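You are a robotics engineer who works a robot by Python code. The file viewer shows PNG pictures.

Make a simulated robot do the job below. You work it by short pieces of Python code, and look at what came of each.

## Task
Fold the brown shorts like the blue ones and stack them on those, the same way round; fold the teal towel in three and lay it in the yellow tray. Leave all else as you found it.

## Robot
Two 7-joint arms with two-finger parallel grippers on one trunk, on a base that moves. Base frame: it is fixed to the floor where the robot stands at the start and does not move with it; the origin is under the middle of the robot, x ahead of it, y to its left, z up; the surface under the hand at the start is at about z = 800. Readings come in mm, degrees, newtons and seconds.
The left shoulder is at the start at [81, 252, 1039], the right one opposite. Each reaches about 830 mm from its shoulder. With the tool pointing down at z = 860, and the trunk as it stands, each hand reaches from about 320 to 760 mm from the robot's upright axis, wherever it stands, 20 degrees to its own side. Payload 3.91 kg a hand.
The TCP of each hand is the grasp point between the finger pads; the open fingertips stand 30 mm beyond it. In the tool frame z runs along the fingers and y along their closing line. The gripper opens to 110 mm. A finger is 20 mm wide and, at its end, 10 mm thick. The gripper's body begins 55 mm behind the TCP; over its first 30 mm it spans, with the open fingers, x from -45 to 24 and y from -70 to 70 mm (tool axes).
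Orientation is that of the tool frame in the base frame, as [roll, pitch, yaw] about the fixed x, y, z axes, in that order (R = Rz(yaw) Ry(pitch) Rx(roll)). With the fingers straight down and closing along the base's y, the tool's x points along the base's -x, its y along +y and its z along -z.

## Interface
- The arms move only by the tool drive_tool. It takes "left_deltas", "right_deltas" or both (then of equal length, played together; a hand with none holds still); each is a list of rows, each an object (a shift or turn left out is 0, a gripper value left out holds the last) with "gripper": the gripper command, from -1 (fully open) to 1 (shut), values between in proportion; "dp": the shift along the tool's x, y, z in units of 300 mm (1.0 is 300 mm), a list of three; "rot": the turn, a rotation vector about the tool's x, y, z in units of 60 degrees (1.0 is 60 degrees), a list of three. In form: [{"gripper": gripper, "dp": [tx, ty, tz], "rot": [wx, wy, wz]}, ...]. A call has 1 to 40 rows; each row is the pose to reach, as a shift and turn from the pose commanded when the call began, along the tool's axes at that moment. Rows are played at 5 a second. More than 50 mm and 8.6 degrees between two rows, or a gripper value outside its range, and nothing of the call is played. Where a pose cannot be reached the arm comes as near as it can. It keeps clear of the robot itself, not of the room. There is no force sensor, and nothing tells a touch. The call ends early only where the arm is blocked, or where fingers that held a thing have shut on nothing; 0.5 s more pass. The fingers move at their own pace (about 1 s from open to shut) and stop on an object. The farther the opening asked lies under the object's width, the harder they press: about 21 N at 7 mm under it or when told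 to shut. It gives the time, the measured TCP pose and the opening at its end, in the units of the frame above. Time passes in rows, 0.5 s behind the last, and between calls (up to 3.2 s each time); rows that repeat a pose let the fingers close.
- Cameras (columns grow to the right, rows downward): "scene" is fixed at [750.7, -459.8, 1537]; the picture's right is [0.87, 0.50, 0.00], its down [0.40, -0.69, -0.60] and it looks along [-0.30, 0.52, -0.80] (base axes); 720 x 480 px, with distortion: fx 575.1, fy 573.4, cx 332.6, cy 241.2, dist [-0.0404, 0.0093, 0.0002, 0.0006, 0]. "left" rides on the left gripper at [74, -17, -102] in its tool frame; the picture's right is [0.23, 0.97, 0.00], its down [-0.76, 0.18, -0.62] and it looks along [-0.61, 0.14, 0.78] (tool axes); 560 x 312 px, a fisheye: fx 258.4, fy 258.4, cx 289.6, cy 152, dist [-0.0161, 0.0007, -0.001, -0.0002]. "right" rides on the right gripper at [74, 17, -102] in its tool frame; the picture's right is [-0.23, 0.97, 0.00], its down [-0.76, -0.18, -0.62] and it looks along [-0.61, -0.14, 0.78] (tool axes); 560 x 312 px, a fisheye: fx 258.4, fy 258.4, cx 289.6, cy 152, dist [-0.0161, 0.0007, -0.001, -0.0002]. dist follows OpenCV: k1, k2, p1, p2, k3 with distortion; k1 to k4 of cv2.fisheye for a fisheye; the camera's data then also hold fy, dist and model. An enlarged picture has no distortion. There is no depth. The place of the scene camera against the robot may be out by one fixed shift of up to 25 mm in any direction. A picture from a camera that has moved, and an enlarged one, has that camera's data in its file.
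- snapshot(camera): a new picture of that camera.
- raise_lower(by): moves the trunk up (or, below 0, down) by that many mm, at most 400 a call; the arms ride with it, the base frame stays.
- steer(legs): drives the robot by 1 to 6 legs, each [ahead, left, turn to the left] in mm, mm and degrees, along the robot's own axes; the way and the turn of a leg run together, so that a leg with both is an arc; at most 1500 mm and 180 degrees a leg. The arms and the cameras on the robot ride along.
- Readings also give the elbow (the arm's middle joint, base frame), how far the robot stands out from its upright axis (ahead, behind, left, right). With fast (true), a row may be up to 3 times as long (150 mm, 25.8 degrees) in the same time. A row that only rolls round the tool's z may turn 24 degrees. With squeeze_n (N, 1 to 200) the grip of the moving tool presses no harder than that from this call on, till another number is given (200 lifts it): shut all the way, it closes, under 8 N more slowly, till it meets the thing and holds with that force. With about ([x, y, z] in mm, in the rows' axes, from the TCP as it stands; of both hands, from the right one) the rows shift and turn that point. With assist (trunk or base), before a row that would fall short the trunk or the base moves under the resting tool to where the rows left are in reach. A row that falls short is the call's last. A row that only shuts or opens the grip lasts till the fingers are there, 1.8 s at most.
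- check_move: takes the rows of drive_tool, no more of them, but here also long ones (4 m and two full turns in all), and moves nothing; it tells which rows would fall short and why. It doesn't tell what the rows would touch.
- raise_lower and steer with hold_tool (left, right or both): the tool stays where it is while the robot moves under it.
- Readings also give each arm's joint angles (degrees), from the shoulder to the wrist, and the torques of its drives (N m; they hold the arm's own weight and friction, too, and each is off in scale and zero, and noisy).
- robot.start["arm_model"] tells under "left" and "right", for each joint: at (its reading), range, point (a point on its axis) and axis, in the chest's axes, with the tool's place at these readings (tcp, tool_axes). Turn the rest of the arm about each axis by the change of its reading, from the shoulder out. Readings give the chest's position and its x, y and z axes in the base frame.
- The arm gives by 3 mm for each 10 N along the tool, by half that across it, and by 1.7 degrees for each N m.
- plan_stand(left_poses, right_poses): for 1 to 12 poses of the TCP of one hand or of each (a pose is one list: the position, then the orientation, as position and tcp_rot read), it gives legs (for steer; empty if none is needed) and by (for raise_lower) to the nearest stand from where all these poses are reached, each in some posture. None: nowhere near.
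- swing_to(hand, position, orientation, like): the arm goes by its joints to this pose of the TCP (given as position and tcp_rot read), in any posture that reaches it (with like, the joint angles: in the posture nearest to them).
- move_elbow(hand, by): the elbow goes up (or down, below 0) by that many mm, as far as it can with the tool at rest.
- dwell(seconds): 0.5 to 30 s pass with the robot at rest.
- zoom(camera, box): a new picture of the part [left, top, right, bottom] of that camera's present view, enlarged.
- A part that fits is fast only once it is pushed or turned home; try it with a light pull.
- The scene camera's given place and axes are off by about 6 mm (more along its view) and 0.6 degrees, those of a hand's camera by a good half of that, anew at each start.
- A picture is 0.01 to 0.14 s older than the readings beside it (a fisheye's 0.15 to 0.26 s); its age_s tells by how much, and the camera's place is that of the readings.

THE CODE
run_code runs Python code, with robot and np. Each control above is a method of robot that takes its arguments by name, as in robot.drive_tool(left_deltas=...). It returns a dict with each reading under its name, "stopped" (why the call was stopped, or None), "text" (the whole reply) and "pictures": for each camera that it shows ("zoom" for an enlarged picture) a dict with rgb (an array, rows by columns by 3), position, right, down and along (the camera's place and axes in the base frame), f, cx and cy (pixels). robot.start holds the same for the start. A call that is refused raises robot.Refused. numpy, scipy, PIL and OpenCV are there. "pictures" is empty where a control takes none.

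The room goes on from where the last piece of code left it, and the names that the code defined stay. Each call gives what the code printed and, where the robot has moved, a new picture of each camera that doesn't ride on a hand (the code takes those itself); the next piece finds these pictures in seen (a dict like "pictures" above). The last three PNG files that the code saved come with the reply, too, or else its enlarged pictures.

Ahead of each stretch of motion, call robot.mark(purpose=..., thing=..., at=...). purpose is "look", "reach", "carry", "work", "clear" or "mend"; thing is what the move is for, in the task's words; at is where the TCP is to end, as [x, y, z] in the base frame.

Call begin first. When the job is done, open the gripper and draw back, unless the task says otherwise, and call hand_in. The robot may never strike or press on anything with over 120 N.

Request:
begin()

```text
The code runs in /workdir/runs/start0.
t: 0.0
left_position: [400.5, 233.8, 960.5]
left_tcp_rot: [179.6, -0.3, -179.6]
left_gripper_width: 110.0
left_joint angles: [139.9, 56.4, -86.7, 127.0, 107.6, -98.3, 72.5]
left_joint torques: [12.95, -1.96, 7.05, -1.64, 0.03, -0.07, 0.05]
left_elbow: [281.1, 511.9, 1099.0]
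right_position: [423.3, -90.9, 1018.9]
right_tcp_rot: [179.8, 0.0, -179.9]
right_gripper_width: 110.0
right_joint angles: [145.4, 29.4, -84.7, 110.5, -66.4, 97.7, -96.5]
right_joint torques: [14.41, -0.71, 7.37, -1.67, 0.07, 0.0, 0.03]
right_elbow: [361.8, -390.0, 1155.1]
trunk travel left (down, up): [-300.0, 214.0]
robot x, y, heading: [-3.9, 2.5, 0.1]
stands out: [470.0, 320.0, 580.0, 450.0]
chest position: [63.9, -0.1, 1050.3]
chest axes: [[0.833, 0.0, -0.5533], [0.0, 1.0, 0.0], [0.5533, 0.0, 0.833]]
at 0 s; pictures: scene
```

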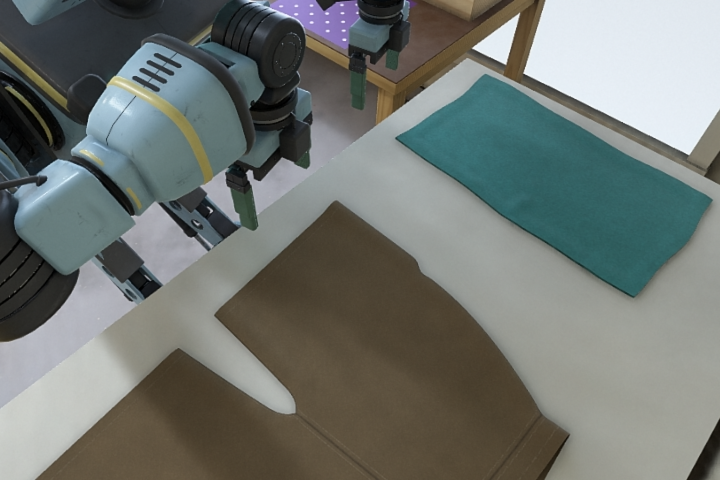

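```python
import numpy as np, cv2
from PIL import Image
print(robot.start.keys())
for k,v in robot.start.items():
    if k not in('pictures','text'): print(k,v)
P={}
for c in ['scene','left','right']:
    r=robot.snapshot(camera=c)
    P[c]=r['pictures'][c]
    print(c,{k:v for k,v in P[c].items() if k!='rgb'})
    Image.fromarray(P[c]['rgb']).resize((P[c]['rgb'].shape[1]*2,P[c]['rgb'].shape[0]*2),Image.LANCZOS).save(f'{c}0.png')
```

```text
dict_keys(['stopped', 'text', 't', 'left_position', 'left_tcp_rot', 'left_gripper_width', 'left_joint angles', 'left_joint torques', 'left_elbow', 'right_position', 'right_tcp_rot', 'right_gripper_width', 'right_joint angles', 'right_joint torques', 'right_elbow', 'trunk travel left (down, up)', 'robot x, y, heading', 'stands out', 'chest position', 'chest axes', 'pictures', 'arm_model'])
stopped None
t 0.0
left_position [400.5, 233.8, 960.5]
left_tcp_rot [179.6, -0.3, -179.6]
left_gripper_width 110.0
left_joint angles [139.9, 56.4, -86.7, 127.0, 107.6, -98.3, 72.5]
left_joint torques [12.95, -1.96, 7.05, -1.64, 0.03, -0.07, 0.05]
left_elbow [281.1, 511.9, 1099.0]
right_position [423.3, -90.9, 1018.9]
right_tcp_rot [179.8, 0.0, -179.9]
right_gripper_width 110.0
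right_joint angles [145.4, 29.4, -84.7, 110.5, -66.4, 97.7, -96.5]
right_joint torques [14.41, -0.71, 7.37, -1.67, 0.07, 0.0, 0.03]
right_elbow [361.8, -390.0, 1155.1]
trunk travel left (down, up) [-300.0, 214.0]
robot x, y, heading [-3.9, 2.5, 0.1]
stands out [470.0, 320.0, 580.0, 450.0]
chest position [63.9, -0.1, 1050.3]
chest axes [[0.833, 0.0, -0.5533], [0.0, 1.0, 0.0], [0.5533, 0.0, 0.833]]
arm_model {'left': {'at': [139.89, 56.36, -86.71, 127.04, 107.64, -98.26, 72.54], 'range': [[-66.0, 170.0], [-23.0, 147.0], [-147.0, 147.0], [2.0, 144.0], [-164.0, 164.0], [-115.0, 115.0], [-172.0, 172.0]], 'point': [[20.0, 182.0, 0.0], [20.0, 252.0, 0.0], [55.6, 335.1, 42.3], [153.5, 512.5, 161.2], [188.4, 429.7, 211.2], [225.4, 232.7, 270.0], [255.7, 233.1, 224.1]], 'axis': [[0.0, -1.0, 0.0], [-0.7648, 0.0, 0.6443], [-0.3569, -0.8325, -0.4237], [0.7944, -0.0318, -0.6066], [-0.1774, 0.943, -0.2817], [-0.7944, -0.3062, -0.5246], [-0.5494, -0.0061, 0.8355]], 'slides': [False, False, False, False, False, False, False], 'tcp': [329.8, 233.9, 111.3], 'tool_axes': [[-0.8355, -0.0064, -0.5494], [-0.0087, 1.0, 0.0016], [0.5494, 0.0061, -0.8355]]}, 'right': {'at': [145.42, 29.44, -84.69, 110.55, -66.39, 97.69, -96.47], 'range': [[-66.0, 170.0], [-23.0, 147.0], [-147.0, 147.0], [2.0, 144.0], [-164.0, 164.0], [-115.0, 115.0], [-172.0, 172.0]], 'point': [[20.0, -182.0, 0.0], [20.0, -252.0, 0.0], [69.4, -301.1, 71.6], [190.6, -389.5, 252.3], [208.1, -297.5, 294.4], [211.2, -91.8, 330.9], [241.7, -91.6, 285.1]], 'axis': [[0.0, -1.0, 0.0], [0.8233, 0.0, -0.5676], [0.4943, -0.4915, 0.717], [-0.8456, -0.0806, 0.5277], [0.0153, 0.9845, 0.1748], [-0.8277, 0.1105, -0.5503], [0.5539, 0.0033, -0.8325]], 'slides': [False, False, False, False, False, False, False], 'tcp': [316.5, -91.2, 172.7], 'tool_axes':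 [[-0.8325, -0.0021, -0.554], [-0.0036, 1.0, 0.0016], [0.5539, 0.0033, -0.8325]]}}
scene {'position': array([ 750.7, -459.8, 1537. ]), 'right': array([0.8663, 0.4996, 0.    ]), 'down': array([ 0.3987, -0.6913, -0.6027]), 'along': array([-0.3011,  0.5221, -0.798 ]), 'f': 575.1, 'cx': 332.6, 'cy': 241.2, 'fy': 573.4, 'dist': array([-0.0404,  0.0093,  0.0002,  0.0006,  0.    ]), 'model': 'radial', 'age_s': 0.043}
left {'position': array([ 326.4,  216.2, 1061.5]), 'right': array([-0.2338,  0.9723,  0.0065]), 'down': array([0.7636, 0.1794, 0.6203]), 'along': array([ 0.602 ,  0.15  , -0.7843]), 'f': 258.4, 'cx': 289.6, 'cy': 152.0, 'fy': 258.4, 'dist': array([-0.0161,  0.0007, -0.001 , -0.0002]), 'model': 'fisheye', 'age_s': 0.191}
right {'position': array([ 349.1,  -74.5, 1120.9]), 'right': array([0.2248, 0.9744, 0.003 ]), 'down': array([ 0.7618, -0.1777,  0.623 ]), 'along': array([ 0.6076, -0.1377, -0.7822]), 'f': 258.4, 'cx': 289.6, 'cy': 152.0, 'fy': 258.4, 'dist': array([-0.0161,  0.0007, -0.001 , -0.0002]), 'model': 'fisheye', 'age_s': 0.216}
at 0 s; pictures: scene0.png, left0.png, right0.png
```

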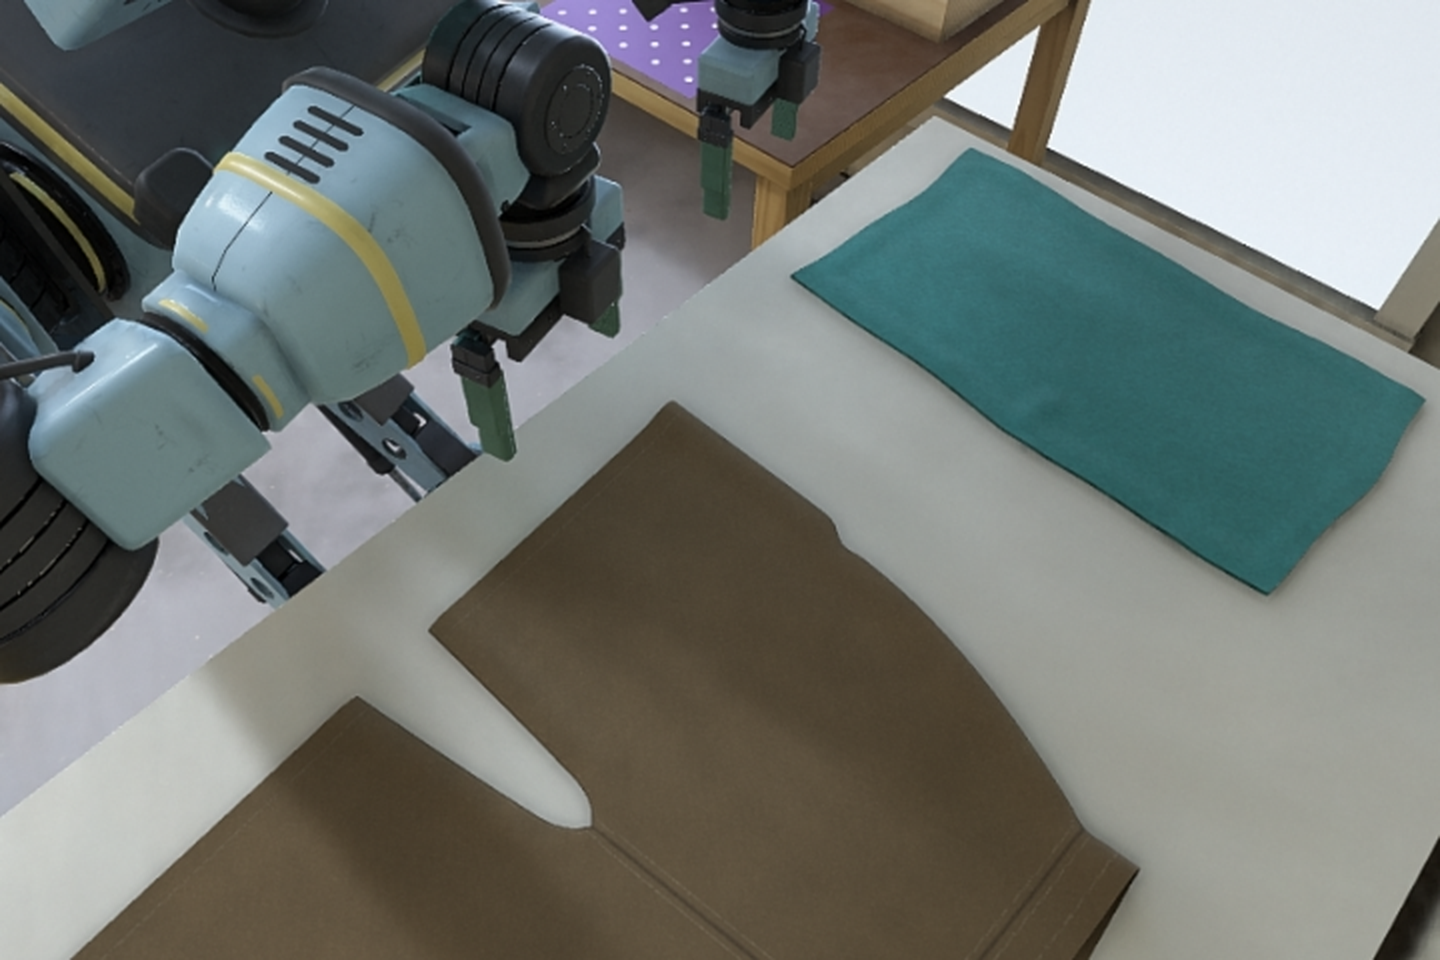

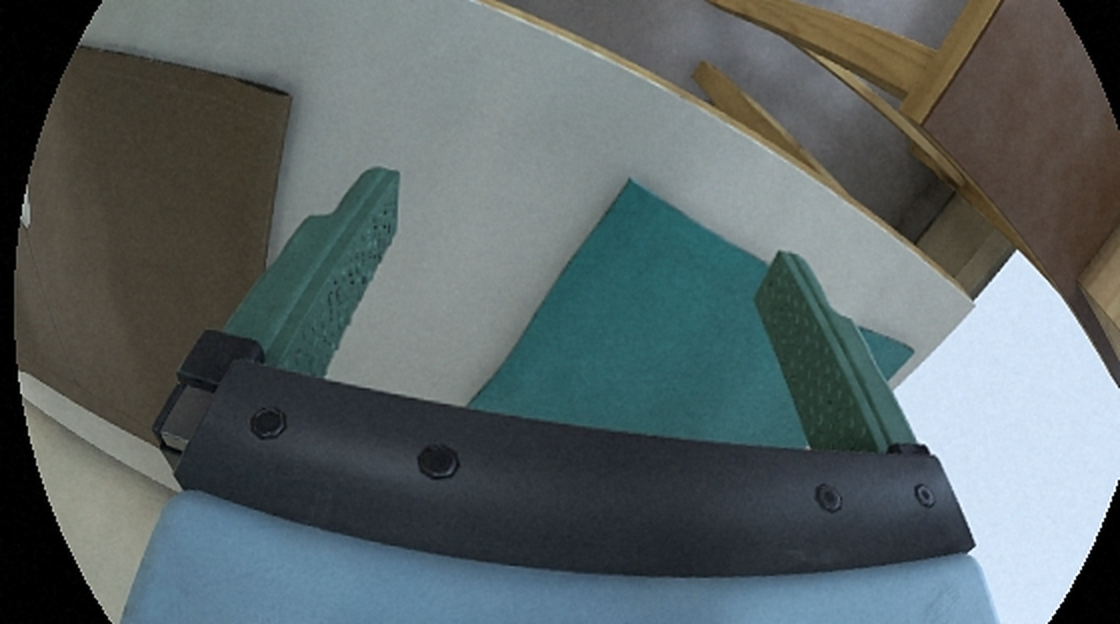

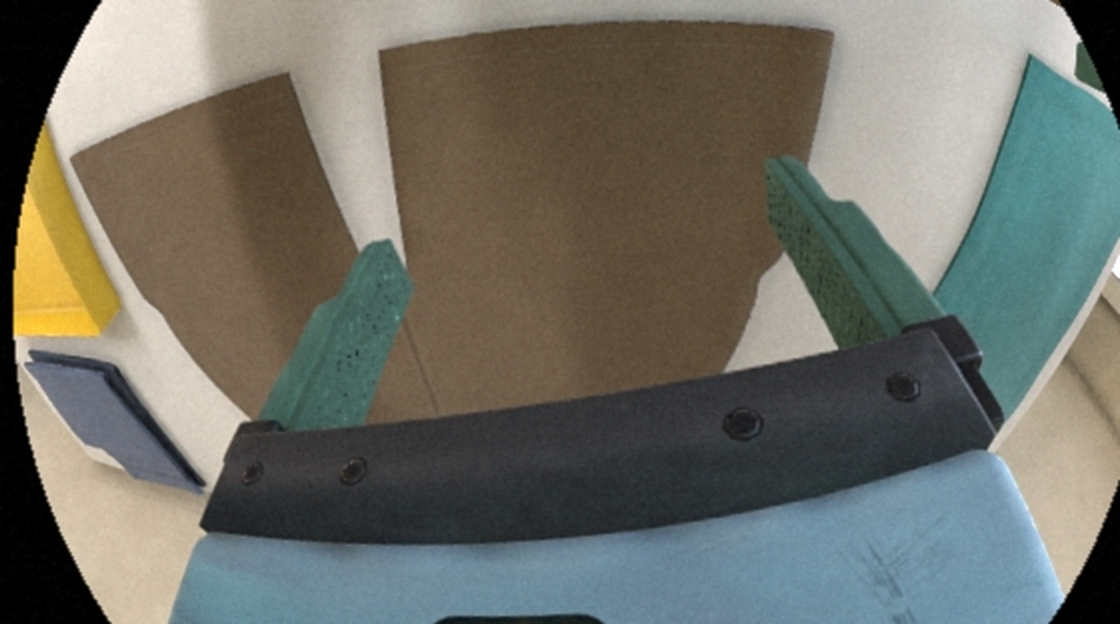

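```python
from scipy.spatial.transform import Rotation as Rot
def proj(p,X):
    X=np.asarray(X,float); d=X-p['position']
    x=d@p['right']; y=d@p['down']; z=d@p['along']
    fy=p.get('fy',p['f']); m=p.get('model',None); D=p.get('dist',None)
    if m=='fisheye':
        r=np.hypot(x,y); th=np.arctan2(r,z)
        thd=th*(1+D[0]*th**2+D[1]*th**4+D[2]*th**6+D[3]*th**8)
        s=thd/np.maximum(r,1e-9); u=x*s; v=y*s
        bad=th>1.5
    else:
        bad=z<=1; z=np.maximum(z,1)
        u=x/z; v=y/z
        if D is not None and m=='radial':
            r2=u*u+v*v; k=1+D[0]*r2+D[1]*r2**2+D[4]*r2**3
            u,v=u*k+2*D[2]*u*v+D[3]*(r2+2*u*u), v*k+D[2]*(r2+2*v*v)+2*D[3]*u*v
    U=p['cx']+p['f']*u; V=p['cy']+fy*v
    U=np.where(bad,-1e4,U)
    return np.stack([U,V],-1)
def ray(p,u,v):
    fy=p.get('fy',p['f']); m=p.get('model',None)
    K=np.array([[p['f'],0,p['cx']],[0,fy,p['cy']],[0,0,1.]])
    pt=np.array([[[u,v]]],float)
    if m=='fisheye':
        a=(u-p['cx'])/p['f']; b=(v-p['cy'])/fy; thd=np.hypot(a,b); th=thd; D=p['dist']
        for i in range(20): th=thd/(1+D[0]*th**2+D[1]*th**4+D[2]*th**6+D[3]*th**8)
        d=np.array([a/max(thd,1e-9)*np.sin(th),b/max(thd,1e-9)*np.sin(th),np.cos(th)])
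    elif m=='radial':
        q=cv2.undistortPoints(pt,K,np.array(p['dist'],float))[0,0]; d=np.array([q[0],q[1],1])
    else: d=np.array([(u-p['cx'])/p['f'],(v-p['cy'])/fy,1])
    w=d[0]*p['right']+d[1]*p['down']+d[2]*p['along']
    return w/np.linalg.norm(w)
def hit(p,u,v,z=800):
    w=ray(p,u,v); return p['position']+w*(z-p['position'][2])/w[2]
def ortho(p,xr=(250,1100),yr=(-1000,700),z=800,s=0.8,grid=100,name=None):
    # top view: up = +x, left = +y
    H=int((xr[1]-xr[0])*s); W=int((yr[1]-yr[0])*s)
    yy,xx=np.meshgrid(yr[1]-np.arange(W)/s,xr[1]-np.arange(H)/s)
    uv=proj(p,np.stack([xx,yy,np.full_like(xx,z)],-1)).astype(np.float32)
    im=cv2.remap(p['rgb'],uv[...,0],uv[...,1],cv2.INTER_CUBIC)
    if grid:
        ov=im.copy()
        for x in range(int(np.ceil(xr[0]/grid)*grid),xr[1]+1,grid):
            r=int((xr[1]-x)*s); cv2.line(ov,(0,r),(W,r),(255,255,255),1)
        for y in range(int(np.ceil(yr[0]/grid)*grid),yr[1]+1,grid):
            c=int((yr[1]-y)*s); cv2.line(ov,(c,0),(c,H),(255,255,255),1)
        im=cv2.addWeighted(ov,0.3,im,0.7,0)
        for x in range(int(np.ceil(xr[0]/grid)*grid),xr[1]+1,grid):
            cv2.putText(im,str(x),(2,int((xr[1]-x)*s)+4),0,0.4,(255,0,0),1)
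        for y in range(int(np.ceil(yr[0]/grid)*grid),yr[1]+1,grid):
            cv2.putText(im,str(y),(int((yr[1]-y)*s)-14,12),0,0.4,(255,0,0),1)
    if name: Image.fromarray(im).save(name)
    return im
for c in P: ortho(P[c],name=f'o_{c}.png')
```

```text
at 0 s; pictures: o_scene.png, o_left.png, o_right.png
```

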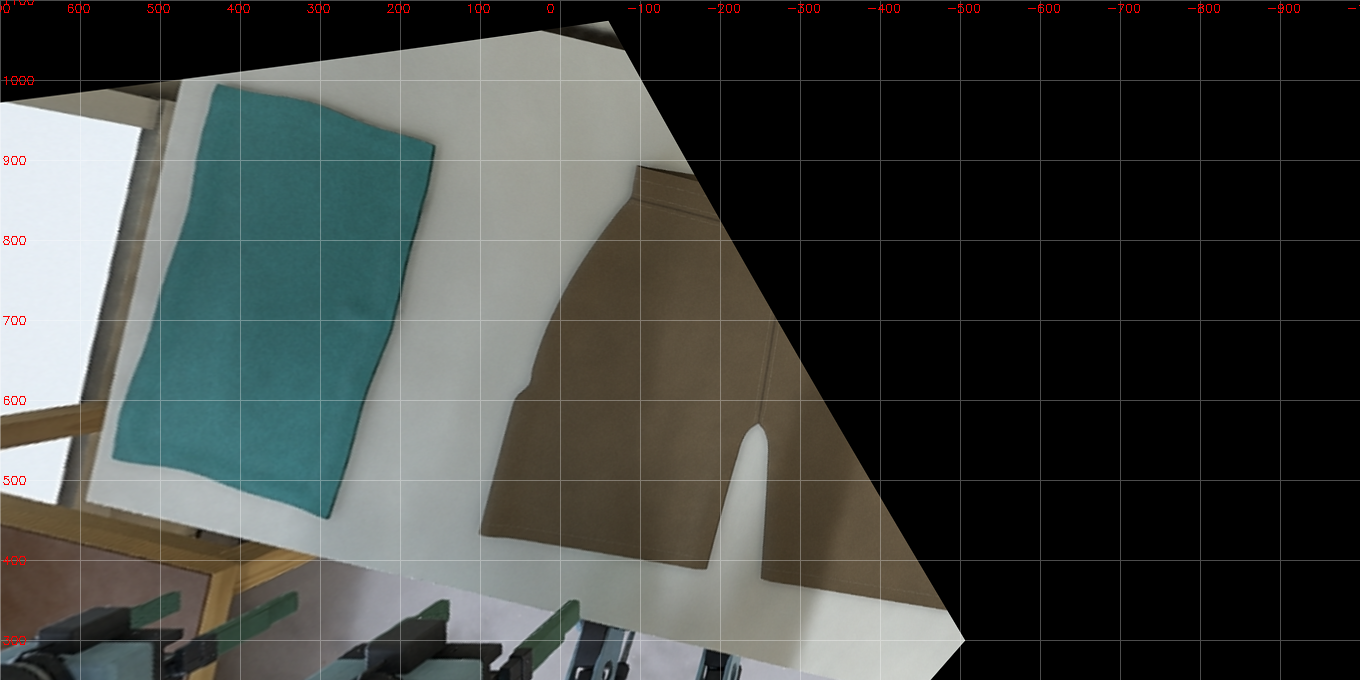

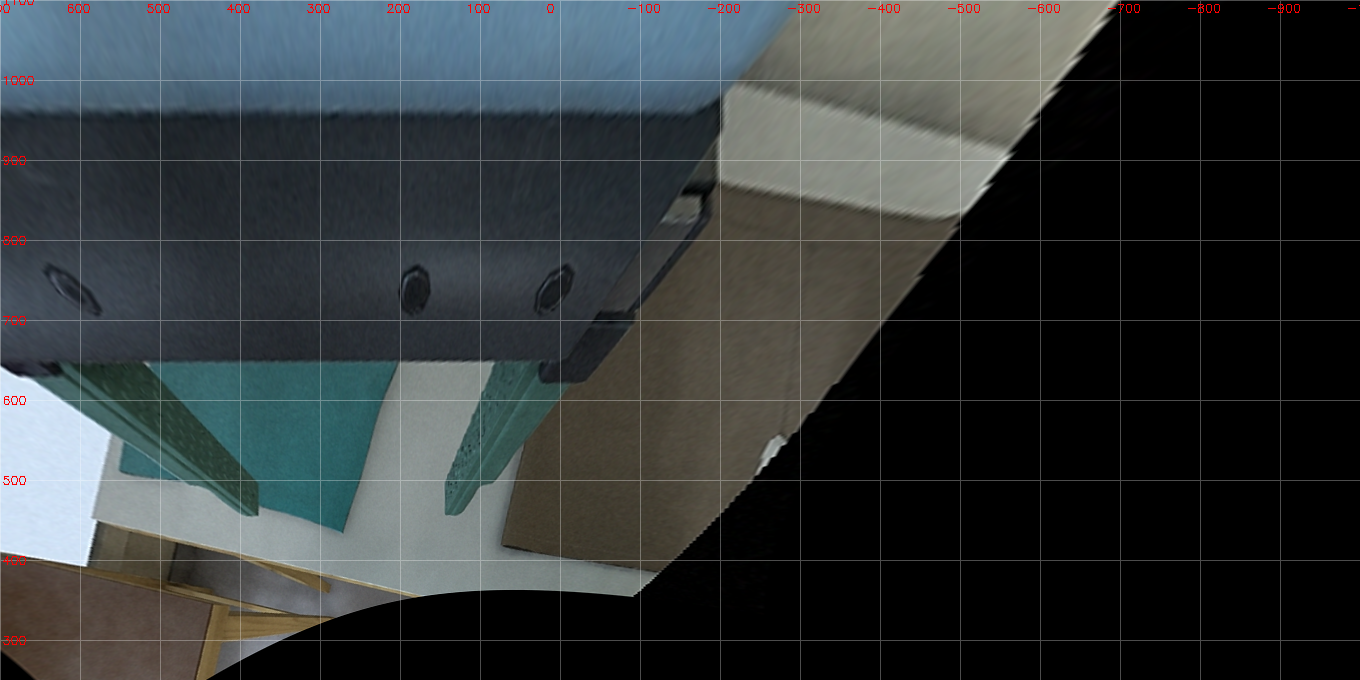

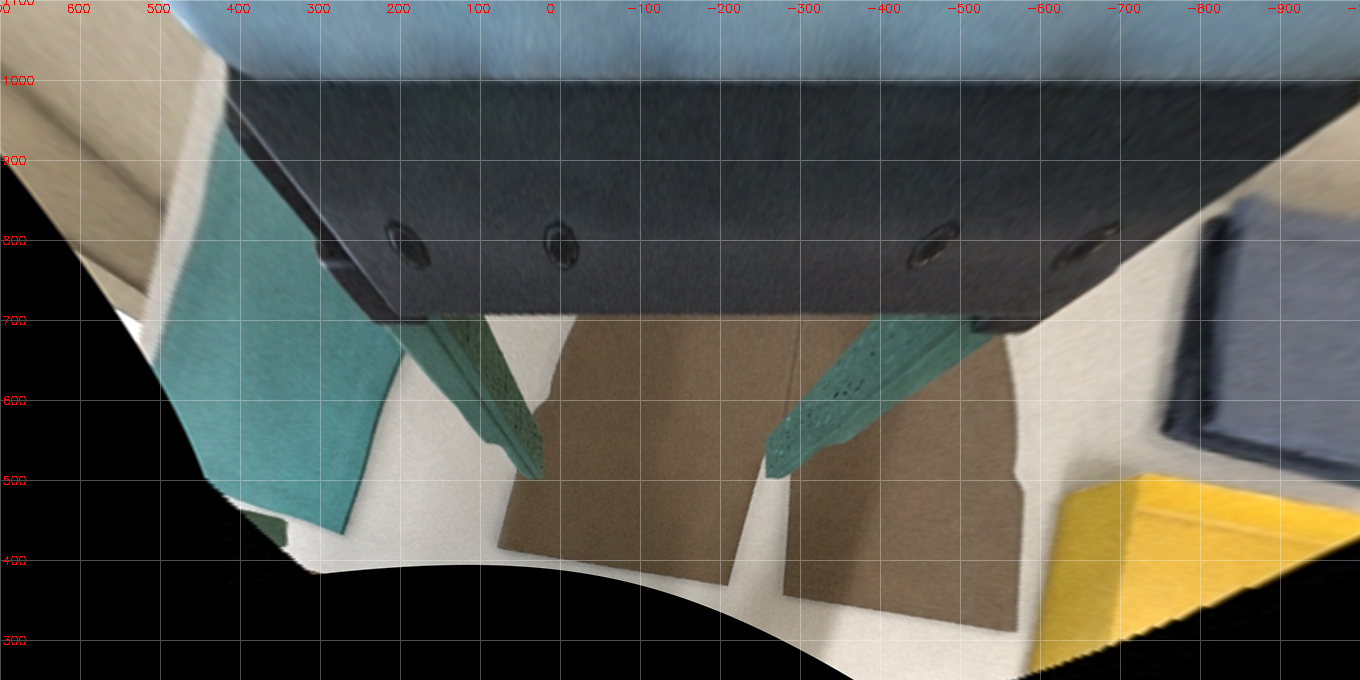

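```python
def zoom(c,box,name=None):
    r=robot.zoom(camera=c,box=box); p=r['pictures']['zoom']
    if name: Image.fromarray(p['rgb']).save(name)
    return p
zb=zoom('right',[5,160,115,260],'zb.png')
print({k:(v if k!='rgb' else v.shape) for k,v in zb.items()})
zt=zoom('right',[0,50,110,180],'zt.png')
ortho(zb,xr=(400,950),yr=(-1250,-650),s=1.5,name='ozb.png');
```

```text
{'position': array([ 349.1,  -74.5, 1120.9]), 'right': array([0.2248, 0.9744, 0.003 ]), 'down': array([ 0.7618, -0.1777,  0.623 ]), 'along': array([ 0.6076, -0.1377, -0.7822]), 'f': 265.7, 'cx': 569.7, 'cy': -10.1, 'age_s': 0.216, 'rgb': (560, 560, 3)}
at 0 s; pictures: zb.png, zt.png, ozb.png
```

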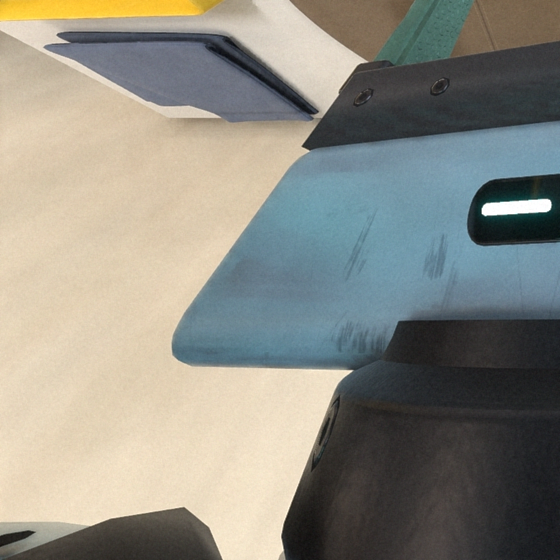

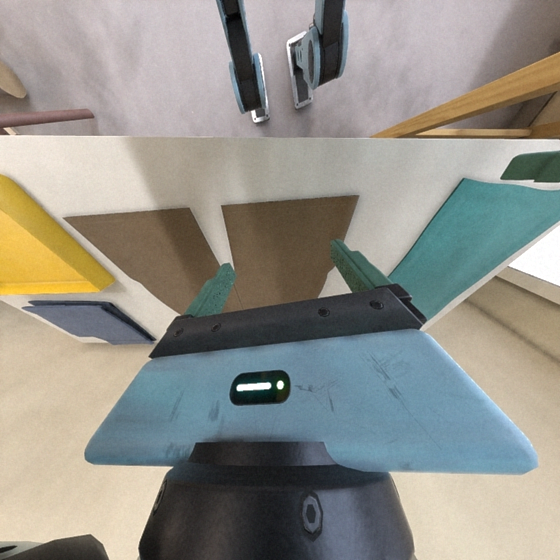

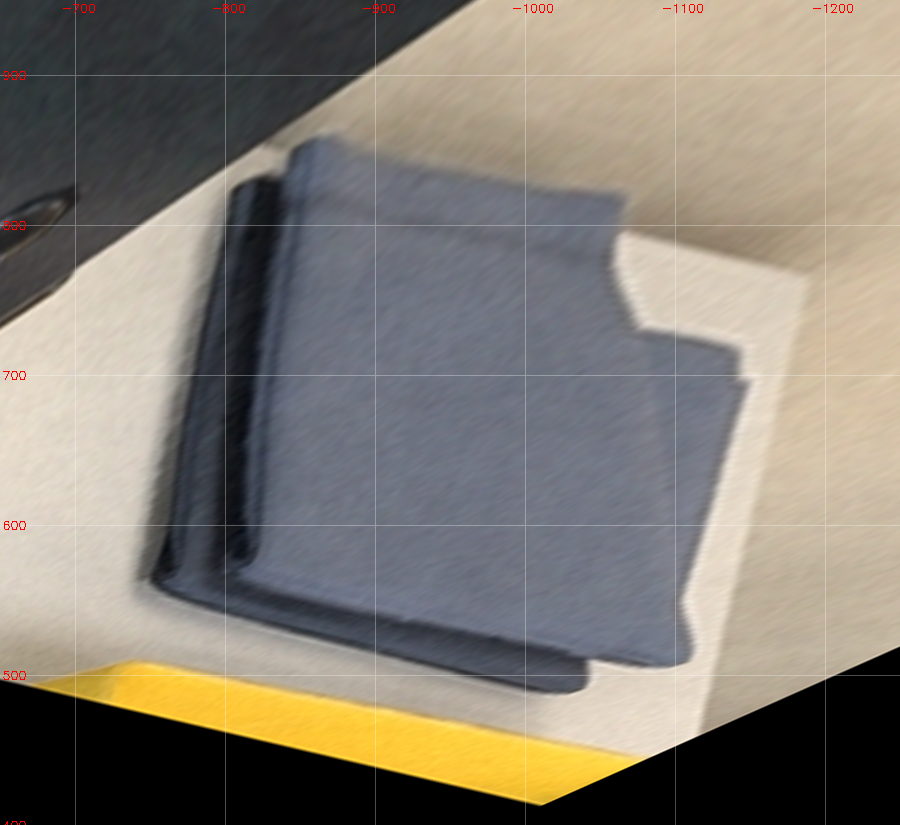

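```python
z1=zoom('right',[35,172,75,212],'z1.png')
z2=zoom('right',[60,205,110,255],'z2.png')
z3=zoom('right',[10,172,50,225],'z3.png')
for z in (z1,z2,z3): print(z['f'],z['cx'],z['cy'],z['rgb'].shape)
```

```text
1111.9 1804.8 9.3 (560, 560, 3)
1055.7 1467.6 -183.3 (560, 560, 3)
275.9 591.5 -31.9 (560, 560, 3)
at 0 s; pictures: z1.png, z2.png, z3.png
```

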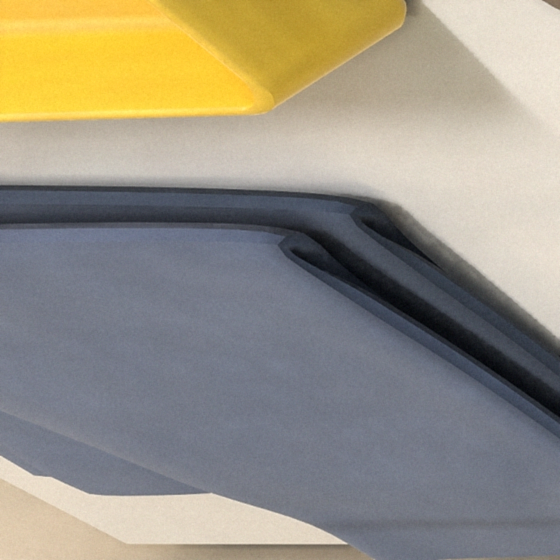

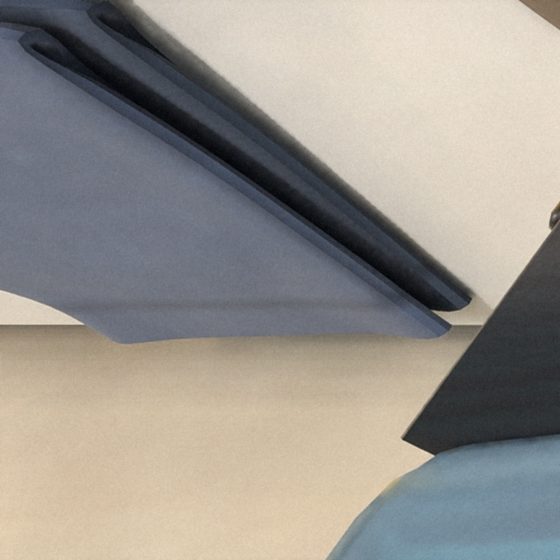

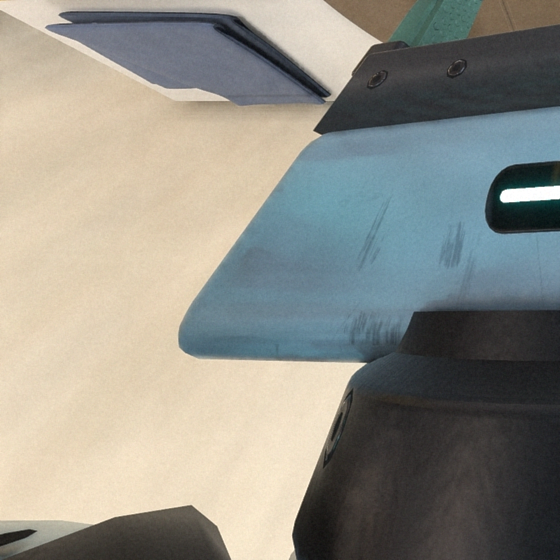

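```python
a=zoom('scene',[440,340,620,480],'a.png')
b=zoom('left',[0,0,560,312],'b.png')
c=zoom('right',[0,0,560,312],'c.png')
for z in (a,b,c): print(z['f'],z['cx'],z['cy'],z['rgb'].shape)
```

```text
1927.7 -309.4 -332.9 (482, 720, 3)
130.6 279.8 279.8 (560, 560, 3)
130.6 279.8 279.8 (560, 560, 3)
at 0 s; pictures: a.png, b.png, c.png
```

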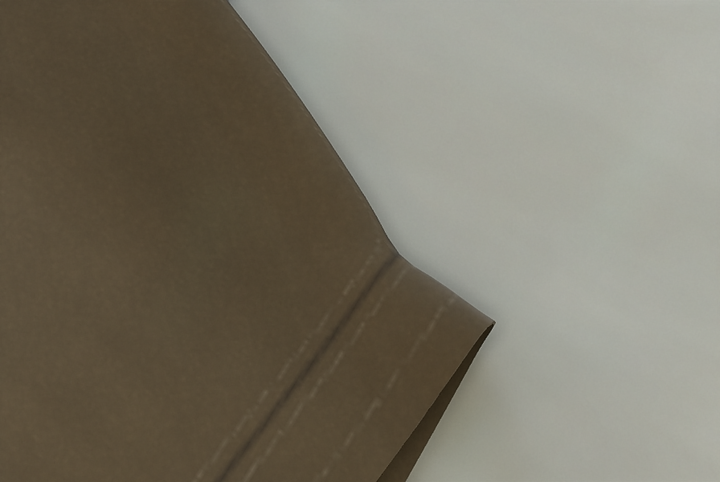

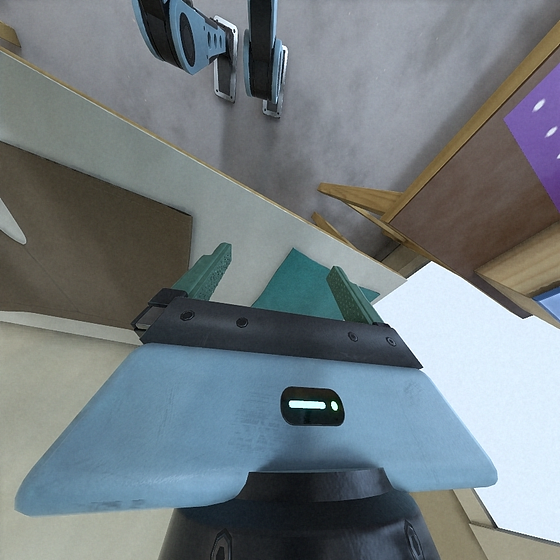

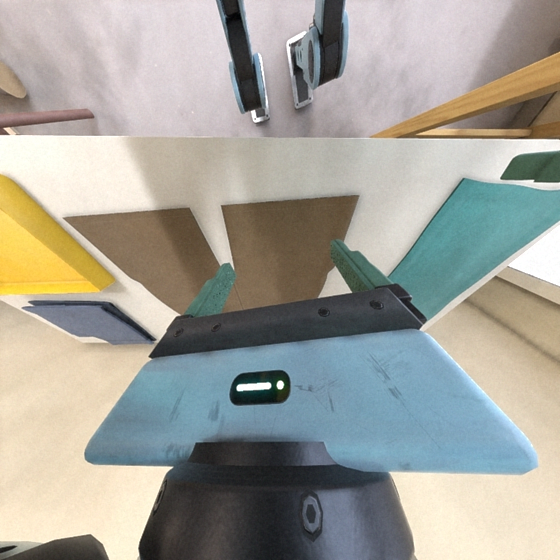

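```python
zl=zoom('left',[120,20,350,120],'zl.png')
zr=zoom('right',[390,0,540,60],'zr.png')
print(zl['f'],zr['f'])
ortho(c,xr=(-200,1000),yr=(-1200,800),s=0.6,name='oc.png');
```

```text
488.5 320.2
at 0 s; pictures: zl.png, zr.png, oc.png
```

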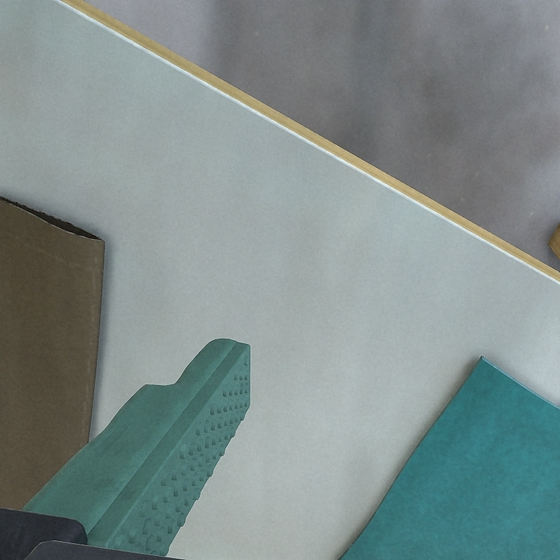

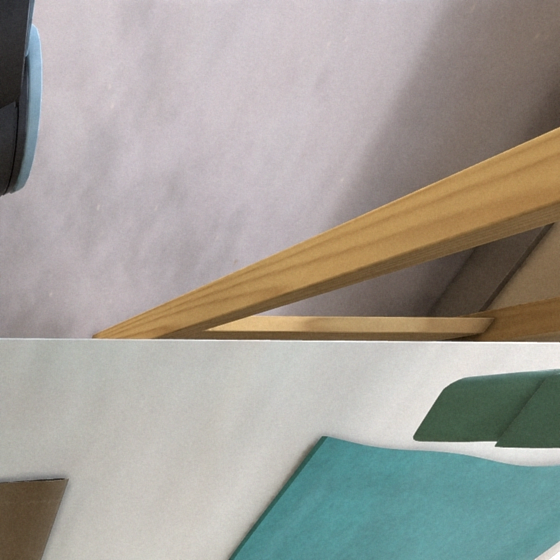

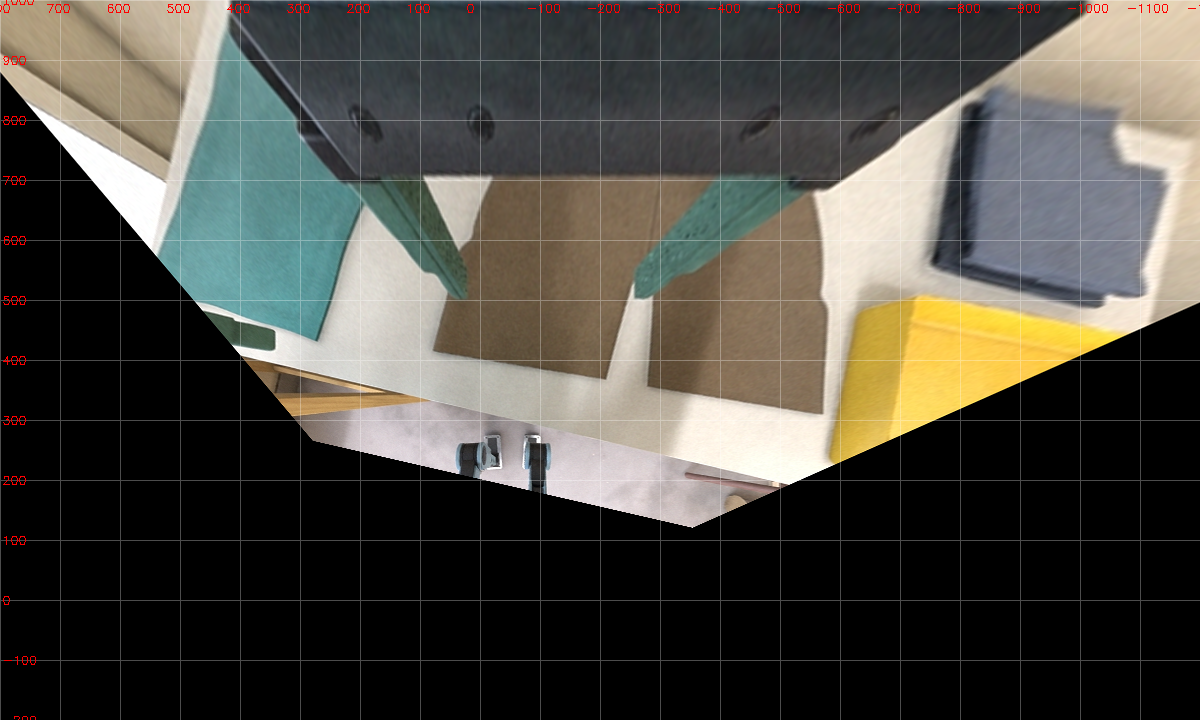

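```python
def tri(obs):
    A=np.zeros((3,3)); b=np.zeros(3)
    for p,u,v in obs:
        w=ray(p,u,v); M=np.eye(3)-np.outer(w,w); A+=M; b+=M@p['position']
    X=np.linalg.solve(A,b)
    return X.round(1),[round(float(np.linalg.norm(np.cross(X-p['position'],ray(p,u,v)))),1) for p,u,v in obs]
print('hem',tri([(zl,104,240),(zr,67,479)]))
print('towel',tri([(zl,482,357),(zr,324,436)]))
S=P['scene']
for n,(u,v) in dict(hemLo=(336,200),hemLi=(214.5,315.5),hemRi=(178.5,348),crotch=(296,413.5),waistL=(569.5,434.5),tw1=(395.5,138),tw2=(486,74),tw3=(713,199.5),tw4=(634,297),tab=(467,58)).items():
    print(n,hit(S,u,v,803).round(0))
R=P['right']
for n,(u,v) in dict(hemLo=(416.5,16),hemLi=(189.5,25),hemRi=(144.5,36),hemRo=(35,79),tw1=(515,27)).items():
    print('R',n,hit(R,u,v,803).round(0))
L=P['left']
for n,(u,v) in dict(hemLo=(145.5,48),tw1=(315,89.5),tw2=(457,175),tab=(487.5,152.5)).items():
    print('L',n,hit(L,u,v,803).round(0))
print('feet',hit(c,262,122,0),hit(c,304,108,0),'pink leg',hit(c,93,115,0),'round',hit(c,20,90,0), 'side leg',hit(b,320,187,0),hit(b,313,214,0))
print(robot.plan_stand(left_poses=[[865,-130,830,180,0,180],[820,-480,830,180,0,180]],right_poses=[[430,50,830,180,0,180],[330,-550,830,180,0,180]]))
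print(robot.plan_stand(left_poses=[[865,-130,830,180,0,180]]))
print(robot.plan_stand(right_poses=[[820,-480,830,180,0,180]]))
```

```text
hem (array([416.7,  77.4, 804.1]), [0.6, 0.6])
towel (array([433.1, 273.4, 800.9]), [1.0, 1.0])
hemLo [435.  99. 803.]
hemLi [ 392. -184.  803.]
hemRi [ 380. -252.  803.]
crotch [ 574. -249.  803.]
waistL [893. -98. 803.]
tw1 [455. 287. 803.]
tw2 [531. 555. 803.]
tw3 [996. 426. 803.]
tw4 [919. 156. 803.]
tab [477. 587. 803.]
R hemLo [416.  78. 803.]
R hemLi [ 369. -207.  803.]
R hemRi [ 358. -275.  803.]
R hemRo [ 312. -563.  803.]
R tw1 [432. 271. 803.]
L hemLo [418.  76. 803.]
L tw1 [434. 272. 803.]
L tw2 [509. 547. 803.]
L tab [451. 582. 803.]
feet [  98.32662736 -115.23379399    0.        ] [102.07632476 119.14220622   0.        ] pink leg [ -132.17036359 -1006.19009922     0.        ] round [ -277.48529396 -1277.62611437     0.        ] side leg [315.50377036 495.49805608   0.        ] [479.38891334 513.5504292    0.        ]
{'stopped': None, 'text': 'legs: None\nby: None', 'legs': None, 'by': None, 'pictures': {}}
{'stopped': None, 'text': 'legs: [[150.0, -225.0, 0.0], [0.0, 0.0, -30.0]]\nby: 0.0', 'legs': [[150.0, -225.0, 0.0], [0.0, 0.0, -30.0]], 'by': 0.0, 'pictures': {}}
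{'stopped': None, 'text': 'legs: [[150.0, -75.0, 0.0], [0.0, 0.0, 15.0]]\nby: 0.0', 'legs': [[150.0, -75.0, 0.0], [0.0, 0.0, 15.0]], 'by': 0.0, 'pictures': {}}
at 0 s; pictures: scene
```

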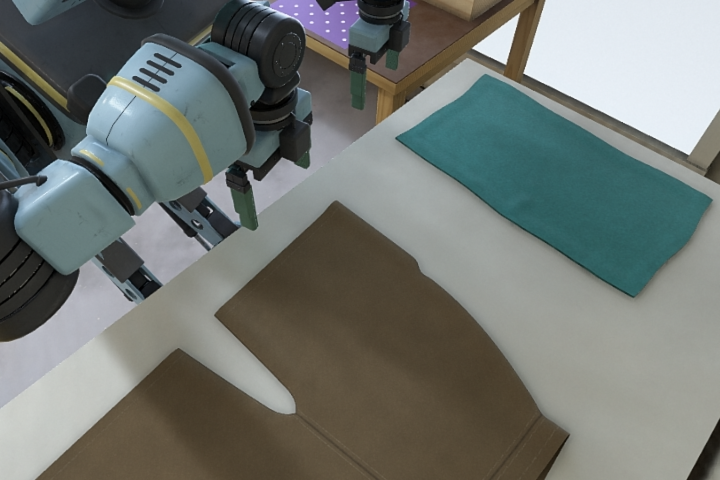

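```python
print('knees',tri([(c,252,112),(b,200,72)]),tri([(c,328,88),(b,263,98)]))
for (u,v) in [(25,115),(60,140),(85,115),(90,90),(130,280),(205,215)]:
    w=ray(S,u,v)
    print((u,v),[ (S['position']+w*(y+20-S['position'][1])/w[1]-[21,20,0]).round(0).tolist() for y in (-200,-120,0,120)])
d=zoom('scene',[0,0,300,320],'d.png')
e=zoom('right',[200,0,380,10],'e.png')
f=zoom('left',[0,0,300,10],'f.png')
```

```text
knees (array([  97.9, -143.6,  185.1]), [3.4, 3.4]) (array([163.5, 127.8, 412.5]), [6.5, 6.5])
(25, 115) [[136.0, -200.0, 1079.0], [-34.0, -120.0, 948.0], [-288.0, 0.0, 752.0], [-543.0, 120.0, 555.0]]
(60, 140) [[187.0, -200.0, 1061.0], [32.0, -120.0, 925.0], [-201.0, 0.0, 721.0], [-433.0, 120.0, 517.0]]
(85, 115) [[262.0, -200.0, 1132.0], [128.0, -120.0, 1016.0], [-72.0, 0.0, 842.0], [-273.0, 120.0, 668.0]]
(90, 90) [[289.0, -200.0, 1175.0], [163.0, -120.0, 1072.0], [-26.0, -0.0, 917.0], [-215.0, 120.0, 762.0]]
(130, 280) [[184.0, -200.0, 749.0], [28.0, -120.0, 524.0], [-205.0, -0.0, 186.0], [-439.0, 120.0, -151.0]]
(205, 215) [[406.0, -200.0, 1050.0], [313.0, -120.0, 911.0], [175.0, 0.0, 702.0], [36.0, 120.0, 493.0]]
at 0 s; pictures: d.png, e.png, f.png
```

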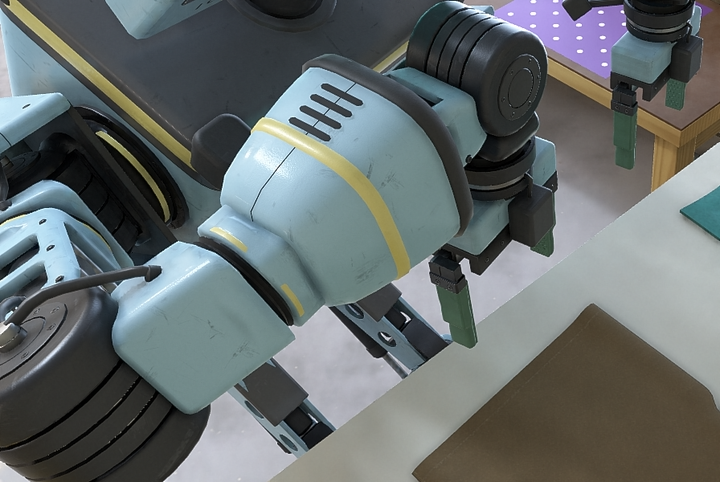

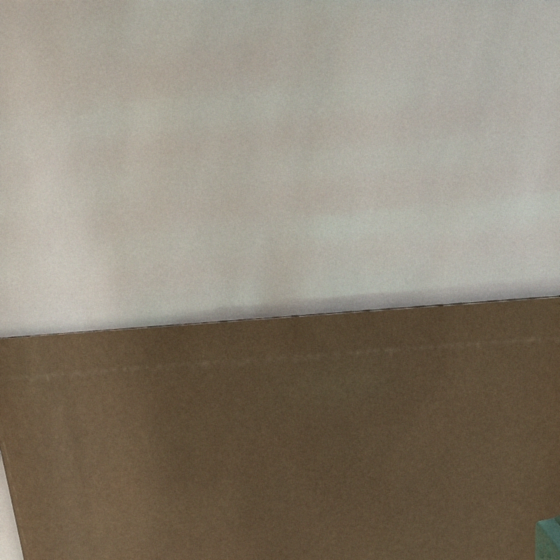

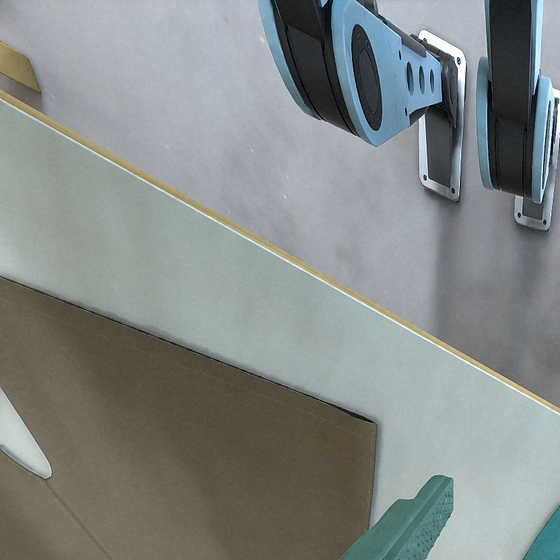

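```python
from scipy.optimize import least_squares
AM=robot.start['arm_model']
def rv(a,t):
    K=np.array([[0,-a[2],a[1]],[a[2],0,-a[0]],[-a[1],a[0],0]]); return np.eye(3)+np.sin(t)*K+(1-np.cos(t))*K@K
MOD={h:dict(at=np.array(AM[h]['at']),rg=np.array(AM[h]['range']),pt=np.array(AM[h]['point']),ax=np.array([np.array(a)/np.linalg.norm(a) for a in AM[h]['axis']]),tcp=np.array(AM[h]['tcp']),T=np.array(AM[h]['tool_axes']).T) for h in AM}
def fk(h,q):
    m=MOD[h]; Rm=np.eye(3); t=np.zeros(3); pts=[]
    for i in range(7):
        pts.append(Rm@m['pt'][i]+t)
        Ri=rv(m['ax'][i],np.radians(q[i]-m['at'][i])); ti=m['pt'][i]-Ri@m['pt'][i]
        t=Rm@ti+t; Rm=Rm@Ri
    return Rm@m['tcp']+t,Rm@m['T'],np.array(pts)
st=robot.start
CH0=(np.array(st['chest position']),np.array(st['chest axes']).T)
for h in MOD:
    p,Rm,pts=fk(h,st[h+'_joint angles']); print(CH0[0]+CH0[1]@p, Rot.from_matrix(CH0[1]@Rm).as_euler('xyz',degrees=True)); print((CH0[0]+pts@CH0[1].T).round(0))
def Rz(a): return Rot.from_euler('z',a,degrees=True).as_matrix()
def chest(bx,by,hd,dz=0):
    return np.array([bx,by,dz])+Rz(hd)@(CH0[0]-np.array([-3.9,2.5,0])),Rz(hd)@CH0[1]
def ik(h,pos,Rt,ch,q0=None,w=0.02):
    m=MOD[h]; q0=m['at'] if q0 is None else np.array(q0)
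    pc=ch[1].T@(np.array(pos)-ch[0]); Rc=ch[1].T@Rt
    def res(q):
        p,Rm,_=fk(h,q); return np.r_[p-pc,200*Rot.from_matrix(Rc.T@Rm).as_rotvec(),w*(q-q0)]
    lo=m['rg'][:,0]+3; hi=m['rg'][:,1]-3
    s=least_squares(res,np.clip(q0,lo+.1,hi-.1),bounds=(lo,hi),max_nfev=60)
    return s.x,np.linalg.norm(s.fun[:6]),ch[0]+ch[1]@fk(h,s.x)[2][3]
def tool(yaw=0,tilt=0,side=0):
    # yaw: 0 = closing along base y, camera on robot side; tilt>0: fingers point outward (away from the camera side); side: about the forward axis
    return Rz(yaw)@Rot.from_euler('y',-tilt,degrees=True).as_matrix()@Rot.from_euler('x',side,degrees=True).as_matrix()@np.diag([-1,1,-1.])
print(tool(0,30)[:,2],tool(0,0,20)[:,2])
TH=-13.3
def uv2xy(u,v): return (Rz(TH)@np.array([u,v,0]))[:2]
def xy2uv(x,y): return (Rz(-TH)@np.array([x,y,0]))[:2]
zz=ortho(L,xr=(700,1050),yr=(-650,0),s=1.5,z=803,name='g.png')
g=zoom('left',[8,170,90,250],'g2.png'); print(g['f'])
ortho(g,xr=(500,1050),yr=(-650,0),s=1.5,z=803,name='g3.png');
```

```text
[400.50713398 234.1965834  960.70348414] [ 179.6281256    -0.22190442 -179.59348841]
[[  81.  182. 1039.]
 [  81.  252. 1039.]
 [ 134.  335. 1055.]
 [ 281.  513. 1100.]
 [ 338.  430. 1122.]
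 [ 401.  233. 1151.]
 [ 401.  233. 1096.]]
[ 423.25110978  -91.14126551 1018.92914808] [ 1.79823608e+02  2.69394920e-02 -1.79862209e+02]
[[  81. -182. 1039.]
 [  81. -252. 1039.]
 [ 161. -301. 1072.]
 [ 362. -389. 1155.]
 [ 400. -297. 1180.]
 [ 423.  -92. 1209.]
 [ 423.  -92. 1154.]]
[ 0.5        0.        -0.8660254] [ 0.          0.34202014 -0.93969262]
272.5
at 0 s; pictures: g.png, g2.png, g3.png
```

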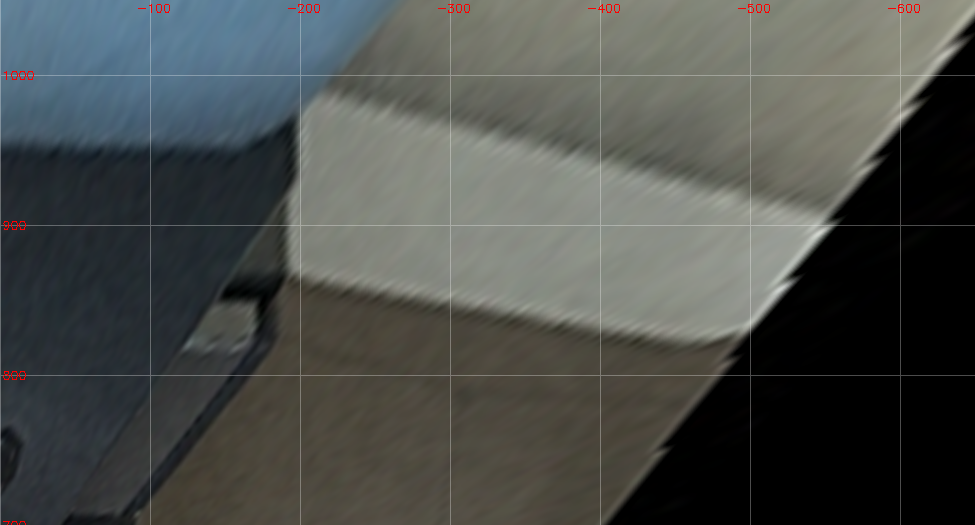

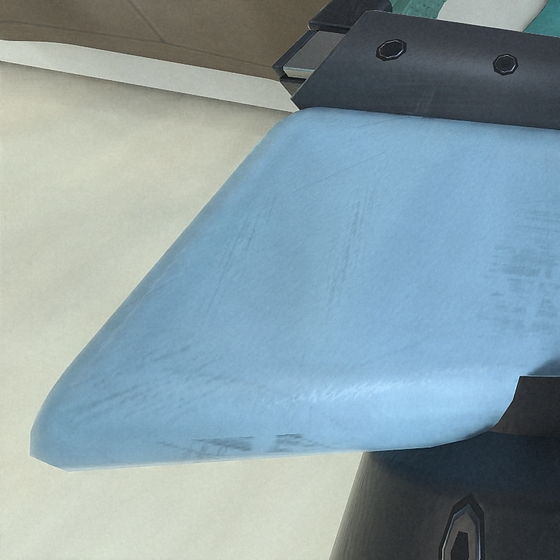

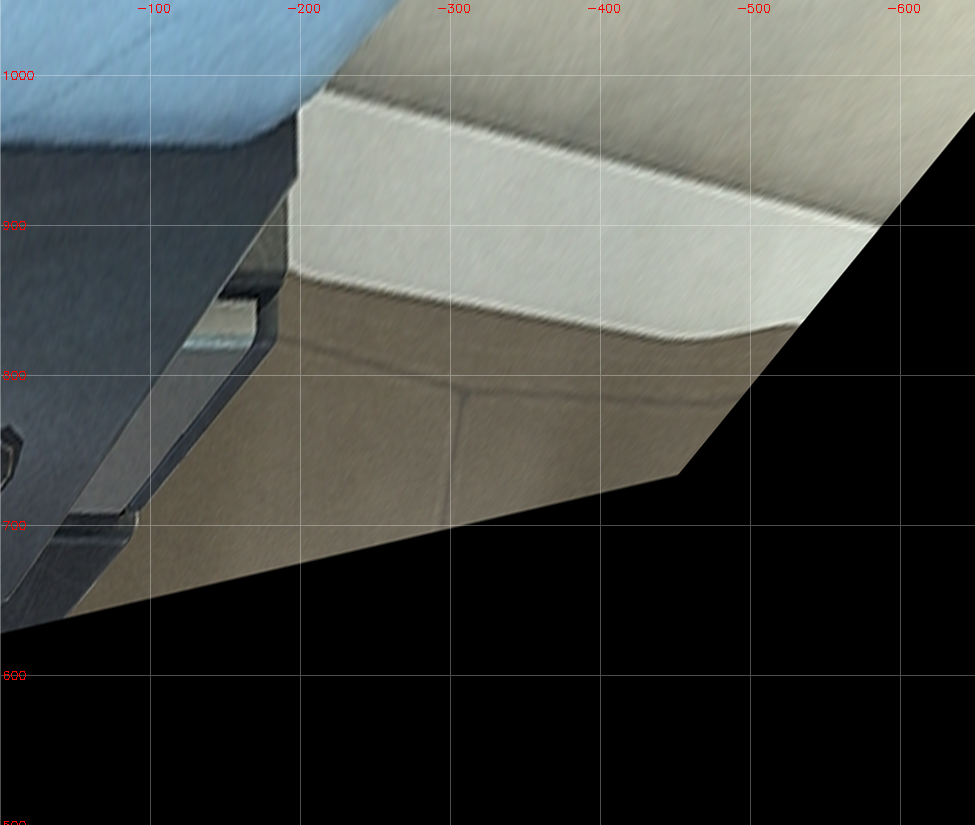

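```python
from scipy.spatial.transform import Slerp
STATE=dict(robot.start)
def pose(h,s=None):
    s=s or STATE
    return np.array(s[h+'_position'],float),Rot.from_euler('xyz',s[h+'_tcp_rot'],degrees=True).as_matrix()
CMD={h:pose(h) for h in('left','right')}
def mkrows(h,seq,base=None):
    p0,R0=base or CMD[h]; out=[]
    for it in seq:
        p,Rm=it[0],it[1]
        r=dict(dp=(R0.T@(np.array(p)-p0)/300).tolist(),rot=(np.degrees(Rot.from_matrix(R0.T@Rm).as_rotvec())/60).tolist())
        if len(it)>2 and it[2] is not None: r['gripper']=float(np.clip(1-2*it[2]/110,-1,1))
        out.append(r)
    return out
def chk(seqs,stand=None):
    kw={}
    bx,by,bh=STATE['robot x, y, heading']
    for h,seq in seqs.items():
        if stand is not None:
            Q=Rz(bh-stand[2]); seq=[(Q@(np.array(it[0])-[stand[0],stand[1],0])+[bx,by,0],Q@it[1]) for it in seq]
        kw[h+'_deltas']=mkrows(h,seq)
    return robot.check_move(**kw)
SA=-9.2; C0=np.array([553,-270,0.])
def ab(a,b,z): return C0+Rz(SA)@np.array([a,b,0])+[0,0,z]
def tipose(tip,Rm): return (np.array(tip)-30*Rm[:,2],Rm)
def stand(u,v,hd): return (*uv2xy(u,v),hd+TH)
for n,q in dict(G1=ab(-145,305,800),G2=ab(245,200,800),G1e=ab(-145,-305,800),G2e=ab(245,-200,800)).items(): print(n,q.round(0),xy2uv(*q[:2]).round(0))
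r=chk({'left':[tipose(ab(-145,305,800),tool(SA,-15))],'right':[tipose(ab(245,200,800),tool(SA,30))]},stand(140,0,13.3))
print(r.keys()); print(r['text'])
r=chk({'left':[tipose(ab(-145,-305,800),tool(SA,-15,25))],'right':[tipose(ab(245,-200,800),tool(SA,30,25))]},stand(140,-500,13.3))
print(r['text'])
```

```text
G1 [459.  54. 800.] [434. 158.]
G2 [ 827. -112.  800.] [830.  81.]
G1e [ 361. -548.  800.] [ 477. -450.]
G2e [ 763. -507.  800.] [ 859. -318.]
dict_keys(['stopped', 'text', 'every row is in reach', 'pictures'])
every row is in reach
every row is in reach
at 0 s; pictures: scene
```

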